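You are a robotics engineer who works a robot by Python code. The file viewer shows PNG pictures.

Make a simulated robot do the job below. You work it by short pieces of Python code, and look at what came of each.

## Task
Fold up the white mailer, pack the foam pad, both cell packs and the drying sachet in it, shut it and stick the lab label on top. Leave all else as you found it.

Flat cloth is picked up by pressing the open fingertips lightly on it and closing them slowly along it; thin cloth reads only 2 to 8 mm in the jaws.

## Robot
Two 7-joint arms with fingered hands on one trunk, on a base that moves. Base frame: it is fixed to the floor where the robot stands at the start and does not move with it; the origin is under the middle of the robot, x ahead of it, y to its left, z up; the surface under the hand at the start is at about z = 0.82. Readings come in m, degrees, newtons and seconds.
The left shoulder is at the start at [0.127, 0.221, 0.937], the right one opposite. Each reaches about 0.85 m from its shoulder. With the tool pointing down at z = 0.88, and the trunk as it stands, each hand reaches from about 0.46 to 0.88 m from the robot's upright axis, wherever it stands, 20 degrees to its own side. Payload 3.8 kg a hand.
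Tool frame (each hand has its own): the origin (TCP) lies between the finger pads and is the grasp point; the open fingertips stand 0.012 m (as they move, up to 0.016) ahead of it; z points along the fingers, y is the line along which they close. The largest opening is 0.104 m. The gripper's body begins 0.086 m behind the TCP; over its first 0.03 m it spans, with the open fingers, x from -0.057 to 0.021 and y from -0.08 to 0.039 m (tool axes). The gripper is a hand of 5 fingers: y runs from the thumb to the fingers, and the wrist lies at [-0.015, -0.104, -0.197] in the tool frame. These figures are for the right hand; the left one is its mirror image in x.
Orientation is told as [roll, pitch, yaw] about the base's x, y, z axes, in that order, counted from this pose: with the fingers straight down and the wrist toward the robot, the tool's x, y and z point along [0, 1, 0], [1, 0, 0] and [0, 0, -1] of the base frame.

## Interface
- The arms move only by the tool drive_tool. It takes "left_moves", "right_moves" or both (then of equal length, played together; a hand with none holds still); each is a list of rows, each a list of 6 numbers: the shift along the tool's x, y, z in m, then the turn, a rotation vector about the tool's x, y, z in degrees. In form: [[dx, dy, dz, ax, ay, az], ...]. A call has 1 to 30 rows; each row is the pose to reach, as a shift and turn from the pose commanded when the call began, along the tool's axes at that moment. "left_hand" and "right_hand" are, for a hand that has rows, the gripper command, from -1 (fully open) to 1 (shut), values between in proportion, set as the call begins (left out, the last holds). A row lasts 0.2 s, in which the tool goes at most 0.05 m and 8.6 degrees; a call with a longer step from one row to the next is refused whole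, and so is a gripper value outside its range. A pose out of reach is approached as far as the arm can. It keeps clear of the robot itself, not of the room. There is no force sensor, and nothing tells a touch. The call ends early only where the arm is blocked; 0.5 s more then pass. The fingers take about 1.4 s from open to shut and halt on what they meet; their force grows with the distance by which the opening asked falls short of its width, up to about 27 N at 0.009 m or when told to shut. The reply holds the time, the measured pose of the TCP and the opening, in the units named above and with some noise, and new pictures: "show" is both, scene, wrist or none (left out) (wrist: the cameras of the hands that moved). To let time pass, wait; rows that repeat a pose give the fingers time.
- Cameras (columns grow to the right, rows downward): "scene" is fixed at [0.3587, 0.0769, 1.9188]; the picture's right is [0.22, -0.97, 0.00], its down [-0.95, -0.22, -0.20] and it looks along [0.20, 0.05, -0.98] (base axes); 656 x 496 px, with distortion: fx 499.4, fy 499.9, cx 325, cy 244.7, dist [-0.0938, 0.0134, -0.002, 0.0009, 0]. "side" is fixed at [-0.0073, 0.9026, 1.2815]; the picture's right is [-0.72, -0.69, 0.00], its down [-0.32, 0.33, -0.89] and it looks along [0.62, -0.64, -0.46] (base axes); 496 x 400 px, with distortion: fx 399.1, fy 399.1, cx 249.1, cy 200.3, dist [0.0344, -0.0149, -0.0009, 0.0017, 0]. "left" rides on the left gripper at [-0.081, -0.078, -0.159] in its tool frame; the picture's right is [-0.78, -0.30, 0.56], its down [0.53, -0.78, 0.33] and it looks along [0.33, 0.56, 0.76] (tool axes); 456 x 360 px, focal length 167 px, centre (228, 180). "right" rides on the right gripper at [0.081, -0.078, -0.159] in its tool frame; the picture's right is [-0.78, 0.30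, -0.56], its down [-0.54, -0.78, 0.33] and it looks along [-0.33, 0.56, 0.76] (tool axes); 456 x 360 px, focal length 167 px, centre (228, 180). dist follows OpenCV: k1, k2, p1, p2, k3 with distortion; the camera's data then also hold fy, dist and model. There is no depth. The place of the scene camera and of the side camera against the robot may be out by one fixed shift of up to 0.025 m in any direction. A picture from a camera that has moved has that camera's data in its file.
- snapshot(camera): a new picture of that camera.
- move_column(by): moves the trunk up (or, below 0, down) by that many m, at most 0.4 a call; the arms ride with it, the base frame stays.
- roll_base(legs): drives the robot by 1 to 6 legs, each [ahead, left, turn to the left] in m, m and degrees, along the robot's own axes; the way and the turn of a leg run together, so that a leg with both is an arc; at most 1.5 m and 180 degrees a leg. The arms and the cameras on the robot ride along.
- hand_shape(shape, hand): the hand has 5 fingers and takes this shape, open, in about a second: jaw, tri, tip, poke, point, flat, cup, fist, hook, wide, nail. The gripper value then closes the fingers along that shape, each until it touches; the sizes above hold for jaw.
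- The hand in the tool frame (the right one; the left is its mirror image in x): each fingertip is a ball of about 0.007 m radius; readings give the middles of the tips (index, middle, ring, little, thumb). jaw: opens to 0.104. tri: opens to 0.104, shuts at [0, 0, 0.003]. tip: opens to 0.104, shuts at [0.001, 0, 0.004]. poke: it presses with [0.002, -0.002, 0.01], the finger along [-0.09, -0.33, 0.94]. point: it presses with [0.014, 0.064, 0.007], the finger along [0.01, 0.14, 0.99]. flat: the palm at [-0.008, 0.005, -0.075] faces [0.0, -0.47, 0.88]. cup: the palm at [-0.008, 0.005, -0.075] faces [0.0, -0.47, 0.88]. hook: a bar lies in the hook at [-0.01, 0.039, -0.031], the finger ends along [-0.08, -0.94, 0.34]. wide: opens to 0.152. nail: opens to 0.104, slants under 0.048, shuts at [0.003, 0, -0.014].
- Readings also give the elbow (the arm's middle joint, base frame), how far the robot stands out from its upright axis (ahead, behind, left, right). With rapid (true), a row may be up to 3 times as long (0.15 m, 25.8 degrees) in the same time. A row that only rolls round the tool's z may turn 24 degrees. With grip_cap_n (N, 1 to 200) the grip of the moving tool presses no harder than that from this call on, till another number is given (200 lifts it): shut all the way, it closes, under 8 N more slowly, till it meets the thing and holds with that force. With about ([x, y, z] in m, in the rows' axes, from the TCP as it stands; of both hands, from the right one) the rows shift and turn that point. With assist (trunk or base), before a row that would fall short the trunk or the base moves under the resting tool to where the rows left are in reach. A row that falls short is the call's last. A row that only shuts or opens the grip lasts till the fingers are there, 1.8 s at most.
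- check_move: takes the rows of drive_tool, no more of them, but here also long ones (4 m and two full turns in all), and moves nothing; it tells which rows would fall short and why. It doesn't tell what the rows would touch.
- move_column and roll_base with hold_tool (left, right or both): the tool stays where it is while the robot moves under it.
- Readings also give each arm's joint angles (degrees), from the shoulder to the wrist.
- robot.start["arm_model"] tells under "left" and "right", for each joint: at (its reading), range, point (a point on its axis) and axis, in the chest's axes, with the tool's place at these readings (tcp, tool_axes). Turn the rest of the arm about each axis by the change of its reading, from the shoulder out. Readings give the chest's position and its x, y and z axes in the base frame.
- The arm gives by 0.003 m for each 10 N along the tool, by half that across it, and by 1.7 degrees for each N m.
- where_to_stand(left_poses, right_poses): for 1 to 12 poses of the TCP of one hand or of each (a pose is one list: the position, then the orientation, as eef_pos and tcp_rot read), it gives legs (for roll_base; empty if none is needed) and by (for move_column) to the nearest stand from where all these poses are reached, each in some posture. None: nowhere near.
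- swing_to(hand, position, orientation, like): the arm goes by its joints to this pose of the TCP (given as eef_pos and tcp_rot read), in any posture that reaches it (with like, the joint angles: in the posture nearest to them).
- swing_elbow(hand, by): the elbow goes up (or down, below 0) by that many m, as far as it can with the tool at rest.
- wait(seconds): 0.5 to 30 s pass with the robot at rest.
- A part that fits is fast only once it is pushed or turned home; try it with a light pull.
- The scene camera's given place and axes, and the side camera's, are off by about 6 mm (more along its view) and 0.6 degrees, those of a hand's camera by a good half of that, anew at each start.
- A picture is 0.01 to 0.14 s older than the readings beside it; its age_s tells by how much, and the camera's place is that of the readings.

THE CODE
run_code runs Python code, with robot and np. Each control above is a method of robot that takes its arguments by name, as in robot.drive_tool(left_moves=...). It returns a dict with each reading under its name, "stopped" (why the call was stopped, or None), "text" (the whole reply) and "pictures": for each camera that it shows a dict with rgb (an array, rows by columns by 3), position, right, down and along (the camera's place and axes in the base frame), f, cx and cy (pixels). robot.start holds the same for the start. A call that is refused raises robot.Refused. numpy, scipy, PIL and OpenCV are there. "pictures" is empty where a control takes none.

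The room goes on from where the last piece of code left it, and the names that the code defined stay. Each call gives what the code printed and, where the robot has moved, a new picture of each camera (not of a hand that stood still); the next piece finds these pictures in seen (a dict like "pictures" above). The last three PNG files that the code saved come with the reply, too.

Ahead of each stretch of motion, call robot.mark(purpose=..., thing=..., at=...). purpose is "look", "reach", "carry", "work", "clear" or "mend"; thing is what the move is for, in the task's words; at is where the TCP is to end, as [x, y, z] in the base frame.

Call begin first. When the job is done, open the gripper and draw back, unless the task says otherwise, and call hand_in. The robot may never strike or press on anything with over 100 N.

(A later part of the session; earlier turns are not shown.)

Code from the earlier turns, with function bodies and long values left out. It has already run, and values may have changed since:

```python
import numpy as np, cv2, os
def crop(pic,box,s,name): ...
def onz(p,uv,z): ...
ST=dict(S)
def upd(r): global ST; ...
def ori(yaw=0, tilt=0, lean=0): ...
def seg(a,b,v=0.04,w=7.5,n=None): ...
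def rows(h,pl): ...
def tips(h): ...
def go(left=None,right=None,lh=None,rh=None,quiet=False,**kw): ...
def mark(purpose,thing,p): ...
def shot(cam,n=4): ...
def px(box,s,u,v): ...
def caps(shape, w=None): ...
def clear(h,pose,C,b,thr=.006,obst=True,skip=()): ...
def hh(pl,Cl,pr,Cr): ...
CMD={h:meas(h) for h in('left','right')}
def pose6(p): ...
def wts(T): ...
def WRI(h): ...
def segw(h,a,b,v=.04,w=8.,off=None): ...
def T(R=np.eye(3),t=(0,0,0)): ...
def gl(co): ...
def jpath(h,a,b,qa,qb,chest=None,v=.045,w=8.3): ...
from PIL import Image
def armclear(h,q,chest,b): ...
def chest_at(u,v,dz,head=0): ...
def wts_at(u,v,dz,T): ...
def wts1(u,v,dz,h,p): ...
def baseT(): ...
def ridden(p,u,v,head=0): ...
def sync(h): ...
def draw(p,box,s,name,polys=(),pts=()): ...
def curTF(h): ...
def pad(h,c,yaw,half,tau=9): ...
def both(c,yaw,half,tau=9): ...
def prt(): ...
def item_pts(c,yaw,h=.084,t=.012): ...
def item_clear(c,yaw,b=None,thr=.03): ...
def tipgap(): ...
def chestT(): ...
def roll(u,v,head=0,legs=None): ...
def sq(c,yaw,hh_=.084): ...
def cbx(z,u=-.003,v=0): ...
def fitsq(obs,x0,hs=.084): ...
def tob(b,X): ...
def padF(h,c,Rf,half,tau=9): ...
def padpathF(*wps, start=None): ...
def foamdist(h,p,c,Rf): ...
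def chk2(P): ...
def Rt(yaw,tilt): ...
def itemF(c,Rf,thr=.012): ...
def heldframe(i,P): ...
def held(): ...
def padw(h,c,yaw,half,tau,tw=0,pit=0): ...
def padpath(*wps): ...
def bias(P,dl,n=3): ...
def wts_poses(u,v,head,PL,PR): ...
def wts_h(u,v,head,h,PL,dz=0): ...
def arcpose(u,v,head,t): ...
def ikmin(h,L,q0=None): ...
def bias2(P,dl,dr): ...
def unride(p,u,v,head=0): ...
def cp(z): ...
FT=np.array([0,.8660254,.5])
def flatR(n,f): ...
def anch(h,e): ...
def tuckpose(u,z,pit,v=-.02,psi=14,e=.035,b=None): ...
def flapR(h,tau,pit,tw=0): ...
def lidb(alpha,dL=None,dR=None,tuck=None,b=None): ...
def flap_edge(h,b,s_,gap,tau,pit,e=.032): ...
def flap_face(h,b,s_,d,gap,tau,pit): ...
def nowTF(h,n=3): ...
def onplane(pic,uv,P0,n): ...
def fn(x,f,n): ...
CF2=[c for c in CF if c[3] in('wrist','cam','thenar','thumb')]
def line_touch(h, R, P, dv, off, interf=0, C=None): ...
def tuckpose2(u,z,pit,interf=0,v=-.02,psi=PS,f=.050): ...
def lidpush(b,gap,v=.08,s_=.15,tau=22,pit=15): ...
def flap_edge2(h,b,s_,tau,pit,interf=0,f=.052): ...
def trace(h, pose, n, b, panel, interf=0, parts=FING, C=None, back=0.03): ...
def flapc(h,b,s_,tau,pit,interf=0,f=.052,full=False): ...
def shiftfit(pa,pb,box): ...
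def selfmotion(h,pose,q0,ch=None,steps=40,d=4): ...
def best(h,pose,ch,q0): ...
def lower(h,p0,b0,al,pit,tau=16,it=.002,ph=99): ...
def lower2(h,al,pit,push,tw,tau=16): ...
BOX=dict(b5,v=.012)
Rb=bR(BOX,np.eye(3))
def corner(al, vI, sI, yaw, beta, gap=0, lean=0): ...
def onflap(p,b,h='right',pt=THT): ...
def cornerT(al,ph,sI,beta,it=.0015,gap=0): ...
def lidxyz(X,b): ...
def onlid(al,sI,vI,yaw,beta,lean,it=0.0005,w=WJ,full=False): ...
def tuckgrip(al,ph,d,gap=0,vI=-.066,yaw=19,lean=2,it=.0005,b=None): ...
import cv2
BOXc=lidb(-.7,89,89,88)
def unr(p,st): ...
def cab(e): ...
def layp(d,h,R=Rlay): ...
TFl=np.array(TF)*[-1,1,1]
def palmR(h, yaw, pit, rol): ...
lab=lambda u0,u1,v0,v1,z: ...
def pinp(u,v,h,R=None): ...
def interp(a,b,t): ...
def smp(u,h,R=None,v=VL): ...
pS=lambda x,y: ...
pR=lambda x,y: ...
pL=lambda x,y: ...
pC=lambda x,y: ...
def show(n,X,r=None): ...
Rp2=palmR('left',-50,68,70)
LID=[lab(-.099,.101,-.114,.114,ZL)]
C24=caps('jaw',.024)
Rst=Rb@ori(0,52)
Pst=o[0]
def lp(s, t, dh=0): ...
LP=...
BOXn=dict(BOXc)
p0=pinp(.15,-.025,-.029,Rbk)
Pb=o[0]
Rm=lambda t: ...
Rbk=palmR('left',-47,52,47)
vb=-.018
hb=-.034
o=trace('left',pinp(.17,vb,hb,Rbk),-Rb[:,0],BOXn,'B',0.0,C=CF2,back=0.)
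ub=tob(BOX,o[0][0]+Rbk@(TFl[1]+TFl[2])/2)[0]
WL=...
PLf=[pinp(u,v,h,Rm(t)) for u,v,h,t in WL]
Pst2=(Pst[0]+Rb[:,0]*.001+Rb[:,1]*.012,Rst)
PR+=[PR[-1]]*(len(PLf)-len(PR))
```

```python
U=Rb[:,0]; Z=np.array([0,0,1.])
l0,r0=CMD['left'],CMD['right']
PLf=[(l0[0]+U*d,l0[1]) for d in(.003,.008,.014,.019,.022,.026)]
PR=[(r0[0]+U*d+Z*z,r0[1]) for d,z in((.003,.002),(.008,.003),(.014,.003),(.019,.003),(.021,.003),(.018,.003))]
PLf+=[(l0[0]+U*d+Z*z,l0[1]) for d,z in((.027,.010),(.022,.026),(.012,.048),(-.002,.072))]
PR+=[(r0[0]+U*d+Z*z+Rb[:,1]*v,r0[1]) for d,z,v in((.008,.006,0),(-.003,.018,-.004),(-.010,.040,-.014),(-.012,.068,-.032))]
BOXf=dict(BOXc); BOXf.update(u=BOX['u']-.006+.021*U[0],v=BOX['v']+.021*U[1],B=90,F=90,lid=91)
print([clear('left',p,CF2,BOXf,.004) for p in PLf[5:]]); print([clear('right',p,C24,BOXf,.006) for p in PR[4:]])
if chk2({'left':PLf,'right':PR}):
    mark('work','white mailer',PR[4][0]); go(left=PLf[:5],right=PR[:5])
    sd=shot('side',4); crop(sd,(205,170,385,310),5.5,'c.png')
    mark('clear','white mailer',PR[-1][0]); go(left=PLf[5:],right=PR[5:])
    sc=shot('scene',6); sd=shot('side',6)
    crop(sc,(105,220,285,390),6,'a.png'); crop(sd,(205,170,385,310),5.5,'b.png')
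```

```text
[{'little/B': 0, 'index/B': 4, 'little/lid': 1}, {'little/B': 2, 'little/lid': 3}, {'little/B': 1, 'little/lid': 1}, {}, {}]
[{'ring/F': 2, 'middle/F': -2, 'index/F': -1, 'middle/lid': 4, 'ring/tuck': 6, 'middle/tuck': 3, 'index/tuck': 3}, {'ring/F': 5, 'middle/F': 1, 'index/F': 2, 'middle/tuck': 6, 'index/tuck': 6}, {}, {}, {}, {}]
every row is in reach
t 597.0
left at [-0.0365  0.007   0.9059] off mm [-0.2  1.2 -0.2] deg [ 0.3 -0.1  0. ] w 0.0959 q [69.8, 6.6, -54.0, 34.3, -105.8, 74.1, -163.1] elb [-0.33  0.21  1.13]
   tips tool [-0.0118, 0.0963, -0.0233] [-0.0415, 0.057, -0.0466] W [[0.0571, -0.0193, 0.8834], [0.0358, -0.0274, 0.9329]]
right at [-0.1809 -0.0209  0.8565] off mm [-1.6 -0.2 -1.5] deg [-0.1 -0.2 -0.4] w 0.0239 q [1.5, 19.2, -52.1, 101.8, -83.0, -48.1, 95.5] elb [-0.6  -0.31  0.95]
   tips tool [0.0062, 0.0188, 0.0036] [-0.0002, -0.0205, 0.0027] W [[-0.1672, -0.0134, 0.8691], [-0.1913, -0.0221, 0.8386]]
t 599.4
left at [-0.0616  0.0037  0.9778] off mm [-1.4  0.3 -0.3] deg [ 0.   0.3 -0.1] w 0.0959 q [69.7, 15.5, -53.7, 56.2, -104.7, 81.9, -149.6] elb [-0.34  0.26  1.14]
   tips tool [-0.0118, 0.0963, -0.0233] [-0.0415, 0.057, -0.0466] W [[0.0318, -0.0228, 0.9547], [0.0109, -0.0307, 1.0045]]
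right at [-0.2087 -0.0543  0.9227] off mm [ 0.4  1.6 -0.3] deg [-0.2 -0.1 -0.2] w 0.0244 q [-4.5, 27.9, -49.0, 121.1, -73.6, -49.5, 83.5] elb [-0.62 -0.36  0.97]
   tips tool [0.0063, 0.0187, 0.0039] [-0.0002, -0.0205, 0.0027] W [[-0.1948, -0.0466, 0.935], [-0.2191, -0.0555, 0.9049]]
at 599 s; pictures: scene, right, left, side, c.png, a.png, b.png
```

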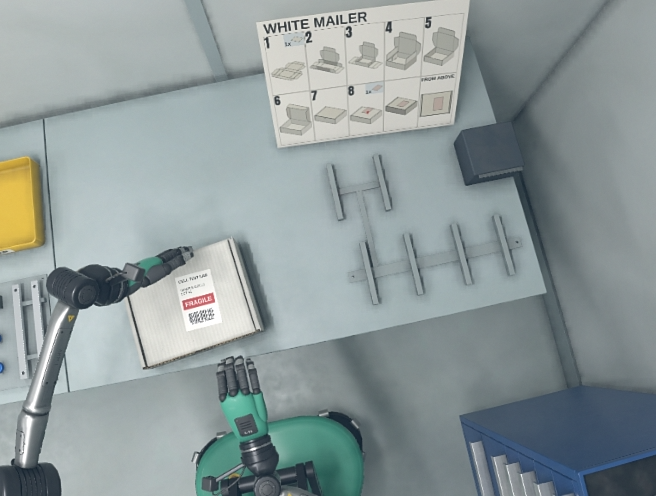

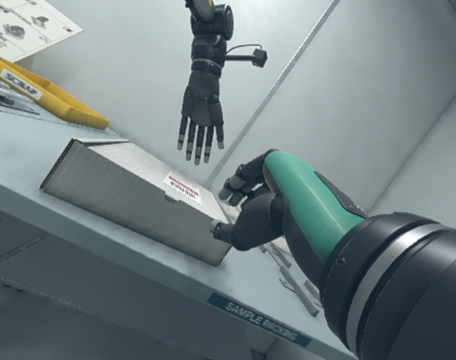

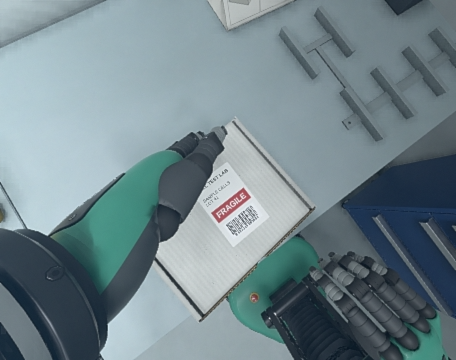

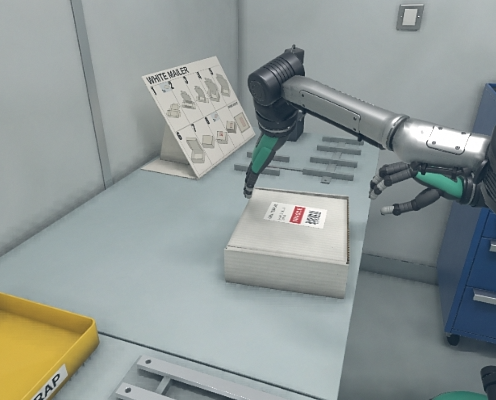

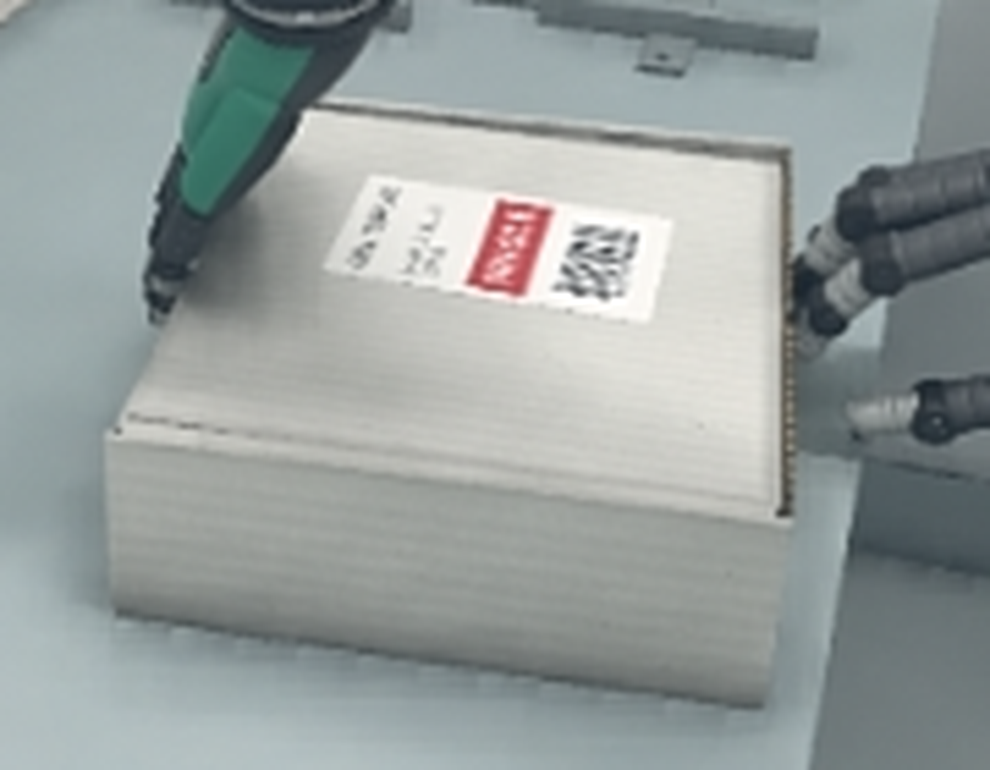

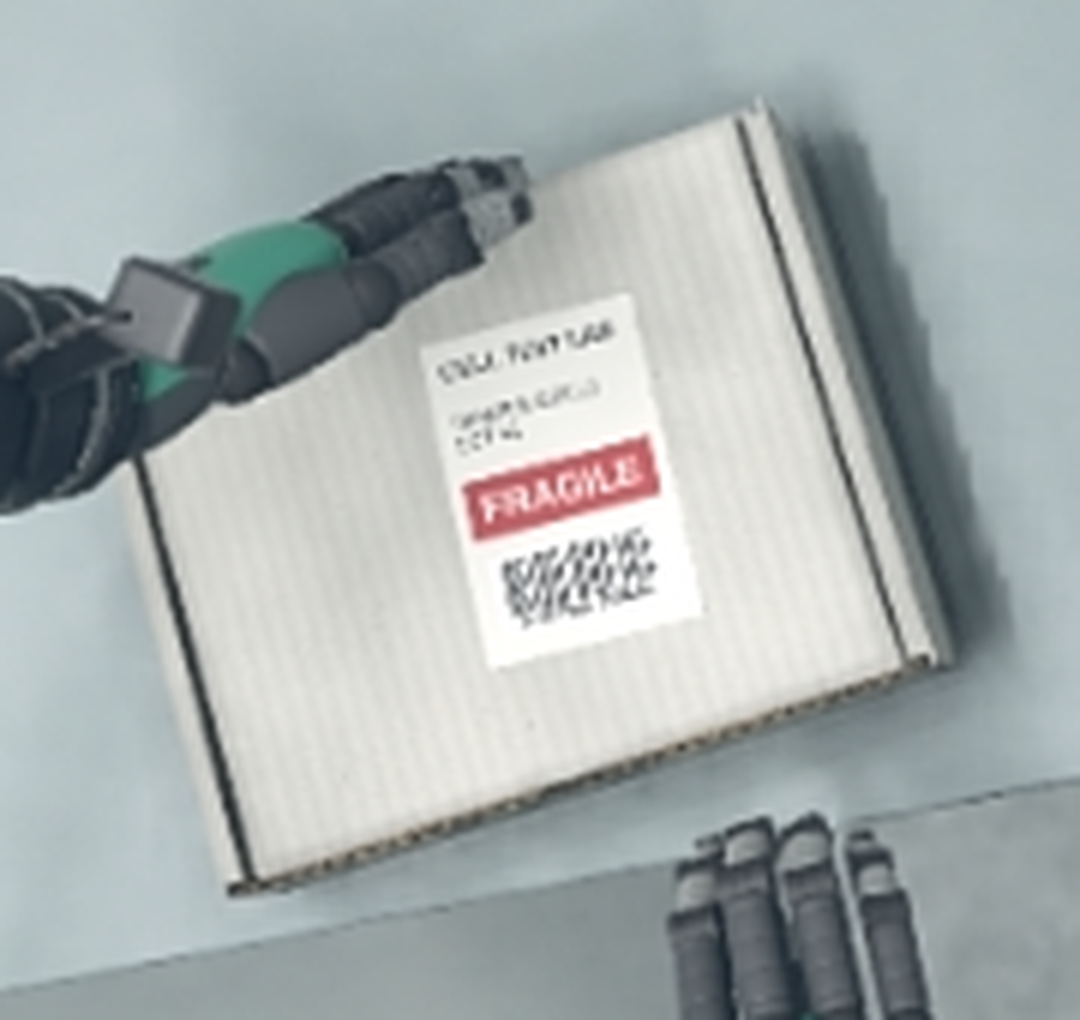

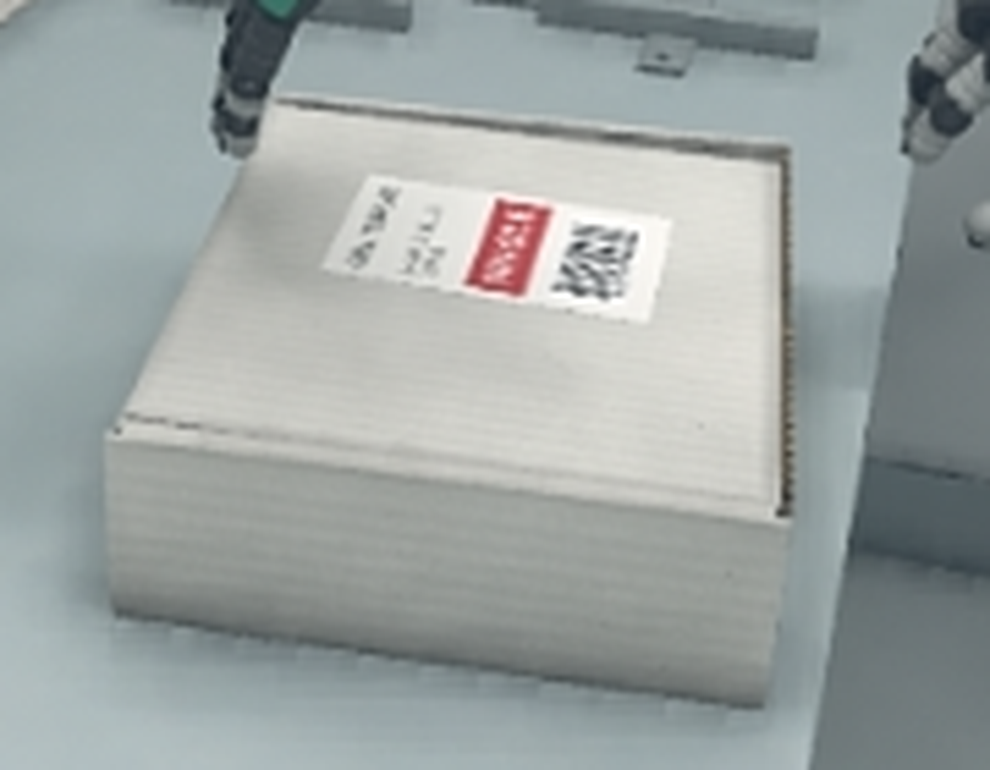

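```python
ref=sd
Lend=(np.array([-.21,.19,1.10]),palmR('left',-35,40,70)); Rend=(np.array([-.235,-.25,1.04]),ori(0,45))
n=8; ts=np.arange(1,n+1)/n; e=ts-np.sin(2*np.pi*ts)/(2*np.pi)*.3
PLf=[(lambda p:(p[0]+[0,0,.015*np.sin(np.pi*t)],p[1]))(interp(CMD['left'],Lend,t)) for t in e]; PR=[interp(CMD['right'],Rend,t) for t in e]
Cw=caps('jaw',.104)
print([clear('right',p,Cw,BOXf,.02) for p in PR],[clear('left',p,CF2,BOXf,.03) for p in PLf],[hh(a,CF2,b,Cw)[0] for a,b in zip(PLf,PR)],[cab(x[1]) for x in ikmin('right',PR)])
if chk2({'left':PLf,'right':PR}):
    mark('clear','white mailer',Rend[0]); go(left=PLf,right=PR,lh=-1,rh=-1,grip_cap_n=200)
    sc=shot('scene',6); sd=shot('side',6)
    crop(sc,(105,220,285,390),6,'a.png'); crop(sd,(205,170,385,310),5.5,'b.png')
    s0=robot.start['pictures']['scene']['rgb']
    Image.fromarray(np.concatenate([np.asarray(s0,'uint8'),sc['rgb'].astype('uint8')],1)).save('c.png')
    d=np.abs(sd['rgb'].astype(float)-ref['rgb'].astype(float)).mean(2)[205:300,265:350]; print('change on the box',d.mean().round(2),d.max().round(1))
```

```text
[{}, {}, {}, {}, {}, {}, {}, {}] [{}, {}, {}, {}, {}, {}, {}, {}] [165, 180, 208, 253, 308, 359, 401, 430] [0.258, 0.242, 0.221, 0.201, 0.187, 0.19, 0.21, 0.23]
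right hand would fall short: row 5, 6, 7, 8 (row 5: joint 4 at its end (1 is at the shoulder); short by 0.01 m and 0.0 degrees; the last pose is in reach with the trunk moved by 0.1 m; with assist the robot looks for a place from which the rows are in reach)
at 599 s; pictures: scene, side
```

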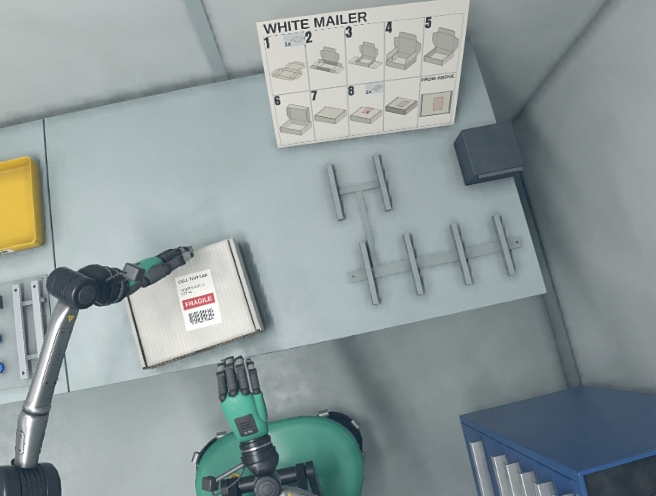

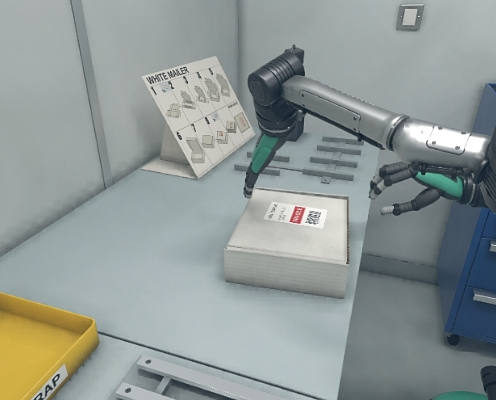

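```python
Rend=(np.array([-.175,-.29,1.01]),ori(0,52))
PR=[(lambda p:(p[0]+[0,0,.01*np.sin(np.pi*t)],p[1]))(interp(CMD['right'],Rend,t)) for t in e]
print([clear('right',p,Cw,BOXf,.02) for p in PR],[hh(a,CF2,b,Cw)[0] for a,b in zip(PLf,PR)],[cab(x[1]) for x in ikmin('right',PR)])
if chk2({'left':PLf,'right':PR}):
    mark('clear','white mailer',Rend[0]); go(left=PLf,right=PR,lh=-1,rh=-1,grip_cap_n=200)
    sc=shot('scene',6); sd=shot('side',6)
    crop(sc,(105,220,285,390),6,'a.png'); crop(sd,(205,170,385,310),5.5,'b.png')
    s0=robot.start['pictures']['scene']['rgb']
    Image.fromarray(np.concatenate([np.asarray(s0,'uint8'),sc['rgb'].astype('uint8')],1)).save('c.png')
    d=np.abs(sd['rgb'].astype(float)-ref['rgb'].astype(float)).mean(2)[205:300,265:350]; print('change on the box',d.mean().round(2),d.max().round(1))
```

```text
[{}, {}, {}, {}, {}, {}, {}, {}] [163, 175, 207, 261, 324, 383, 420, 446] [0.257, 0.238, 0.217, 0.197, 0.186, 0.188, 0.198, 0.211]
every row is in reach
t 601.4
left at [-0.2067  0.1884  1.1001] off mm [ 3.3 -1.6  0.1] deg [-0.1  0.3 -0.1] w 0.0959 q [24.8, 76.7, -14.3, 116.5, -73.4, 62.9, -123.1] elb [-0.56  0.48  1.18]
   tips tool [-0.0118, 0.0963, -0.0233] [-0.0415, 0.057, -0.0466] W [[-0.1101, 0.203, 1.0798], [-0.1293, 0.203, 1.1308]]
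right at [-0.1751 -0.2899  1.0106] off mm [-0.1  0.1  0.6] deg [0.3 0.2 0.2] w 0.0968 q [-30.0, 69.7, -2.9, 136.0, -49.6, -45.6, 105.4] elb [-0.64 -0.51  1.13]
   tips tool [0.006, 0.0574, 0.0032] [-0.0002, -0.0588, 0.0012] W [[-0.1371, -0.284, 1.0538], [-0.2105, -0.29, 0.9636]]
change on the box 16.88 183.0
at 602 s; pictures: scene, right, left, side, a.png, b.png, c.png
```

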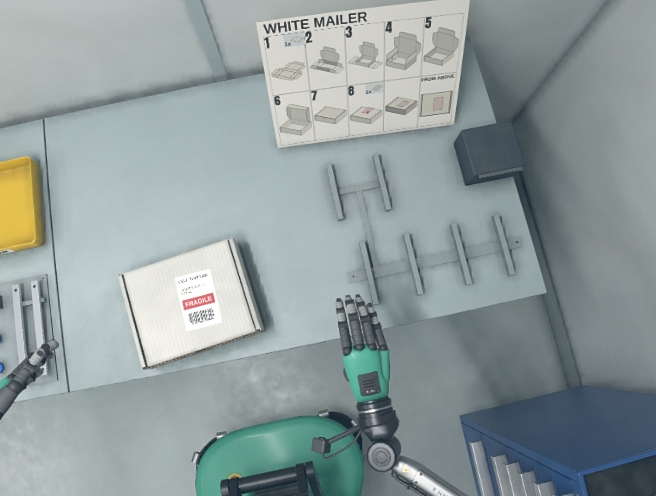

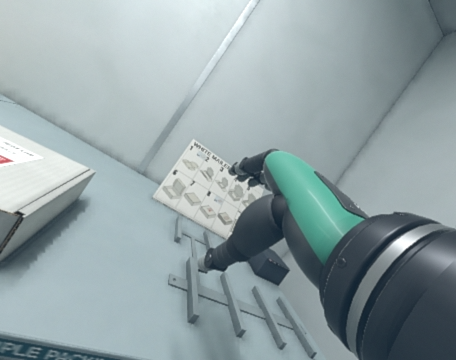

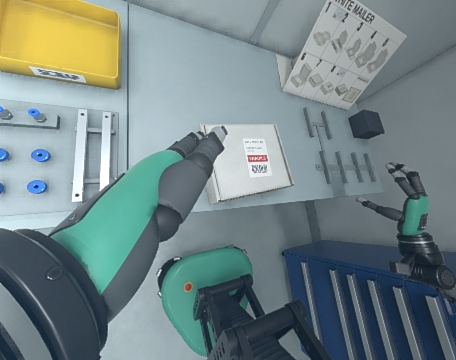

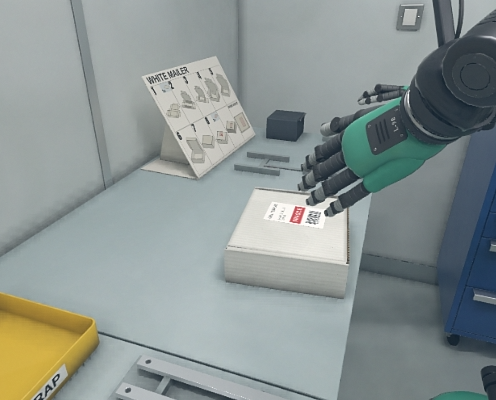

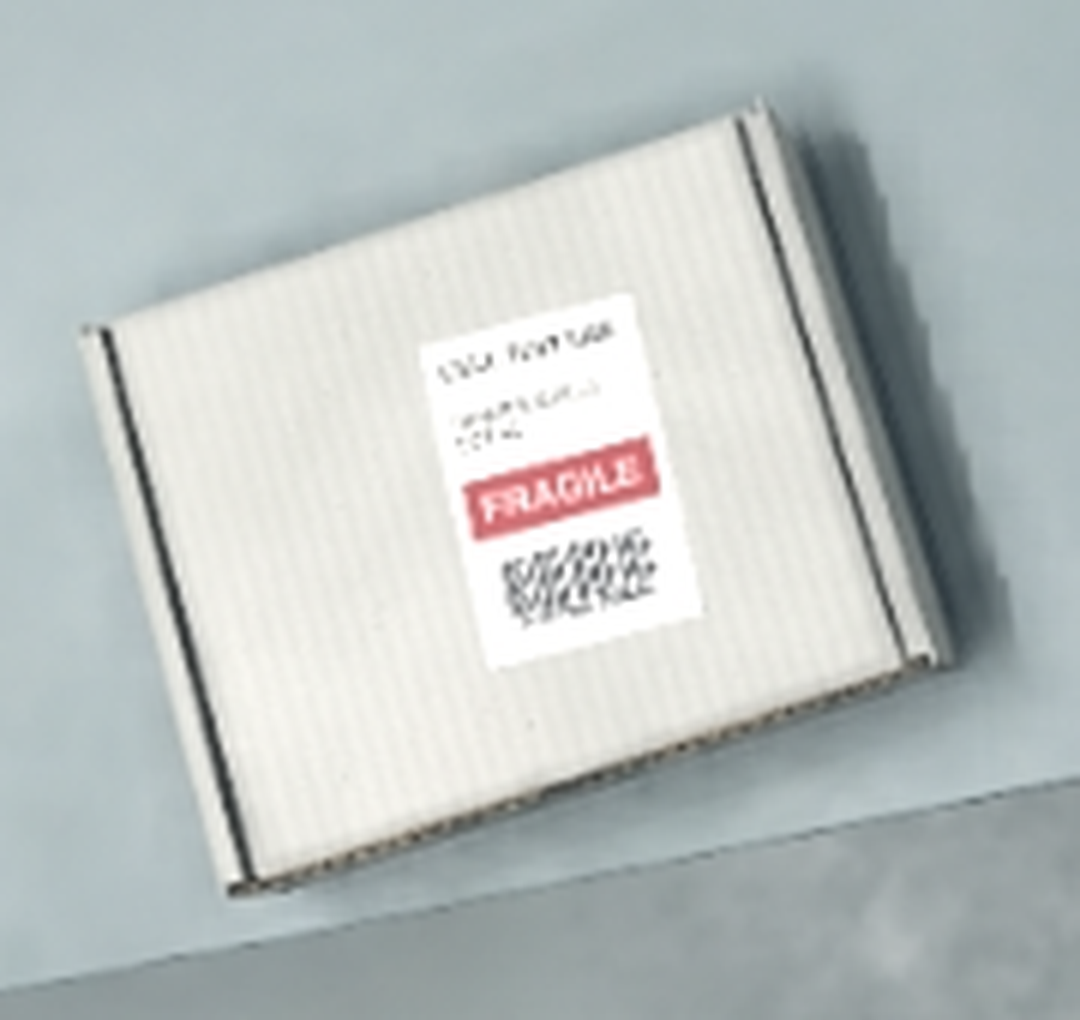

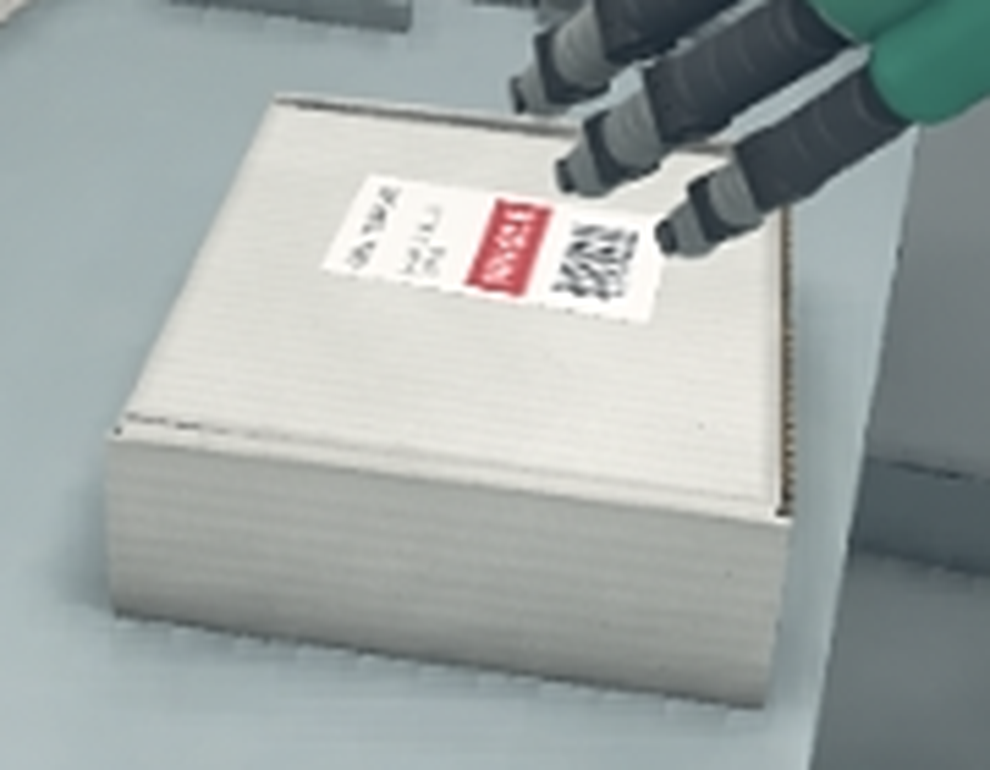

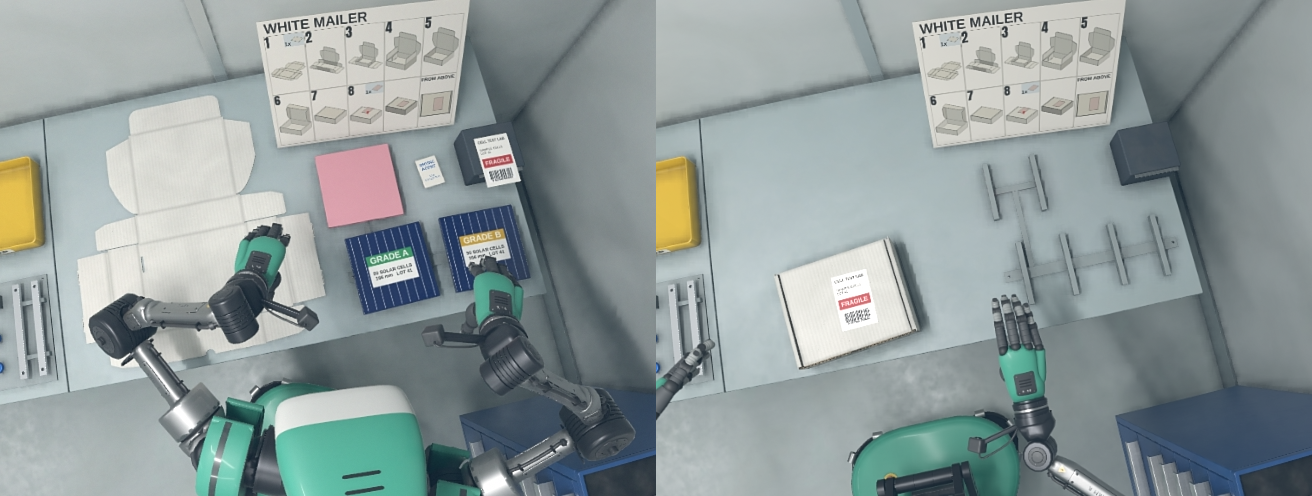

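```python
sd0,sc0=sd,sc; upd(robot.wait(seconds=6)); sc=shot('scene',8); sd=shot('side',8)
g=lambda p,b:np.float32(p['rgb'].astype(float).mean(2)[b[1]:b[3],b[0]:b[2]])
print('side shift',cv2.phaseCorrelate(g(sd0,(255,205,310,240)),g(sd,(255,205,310,240)))[0],'scene shift',cv2.phaseCorrelate(g(sc0,(115,235,270,372)),g(sc,(115,235,270,372)))[0])
pF=lambda x,y:px((105,220,285,390),6,x,y); z=BOX['z']+.069
Bc=np.array([onz(sc,pF(*q),z)[0][:2] for q in((80,327),(765,103),(936,660),(228,893))]); Lq=np.array([onz(sc,pF(*q),z)[0][:2] for q in((419,349),(632,293),(703,614),(490,668))])
a=Bc[0]+Bc[1]-Bc[2]-Bc[3]; b=Lq[0]+Lq[1]-Lq[2]-Lq[3]; an=lambda x:np.degrees(np.arctan2(x[1],x[0])); a/=np.linalg.norm(a); dd=Lq.mean(0)-Bc.mean(0)
print('label centre from box centre',(dd@a).round(4),(dd@[-a[1],a[0]]).round(4),'skew',round(an(b)-an(a),1))
crop(sd,(205,170,385,310),5.5,'b.png')
```

```text
side shift (-0.017526612438835798, -0.005349084358531542) scene shift (0.009309446157089951, 0.00041986918665770645)
label centre from box centre -0.0028 -0.0213 skew -3.5
at 611 s; pictures: scene, side, b.png
```

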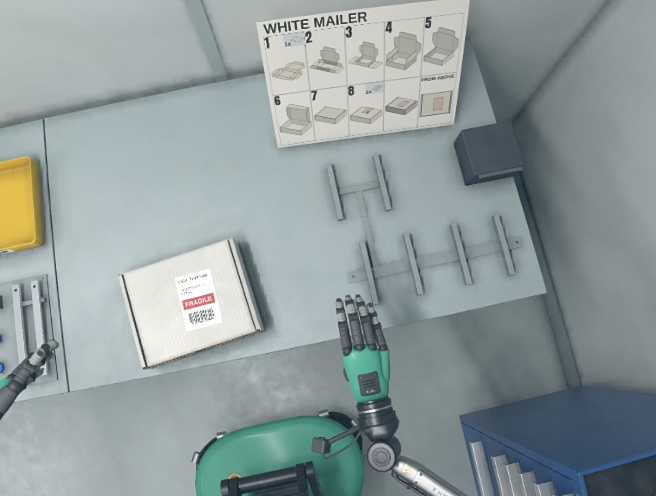

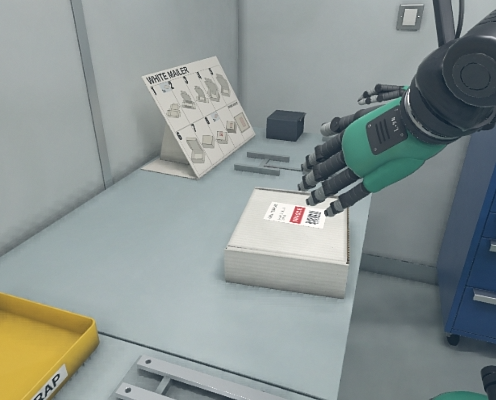

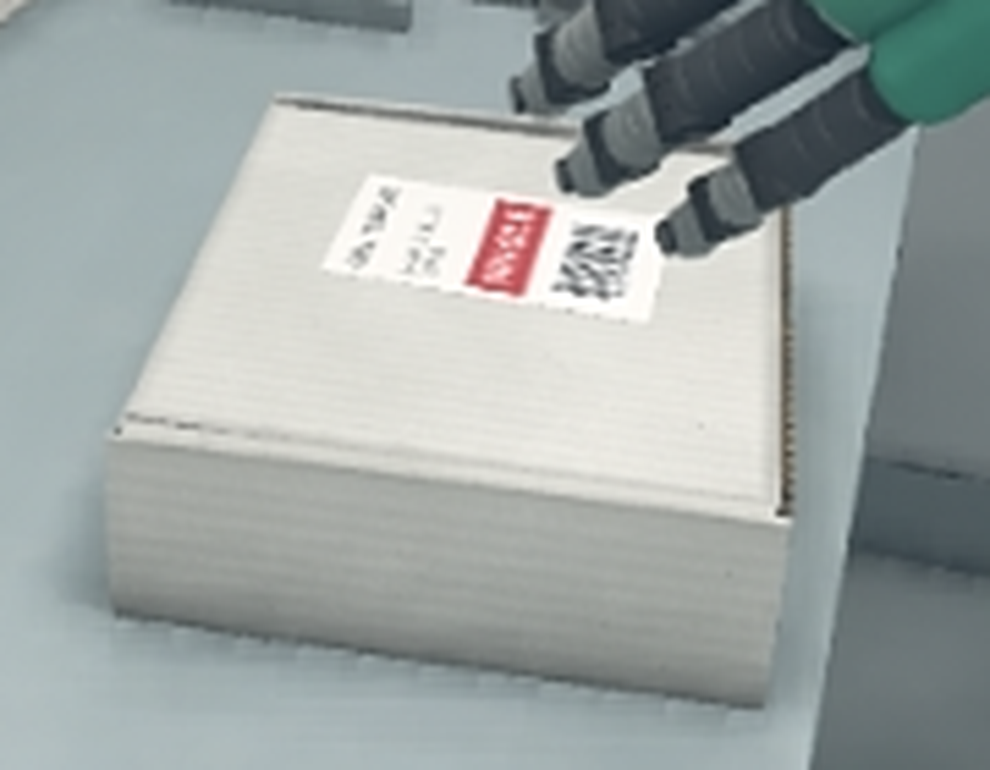

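Request:
hand_in()

```text
Handed in.
```

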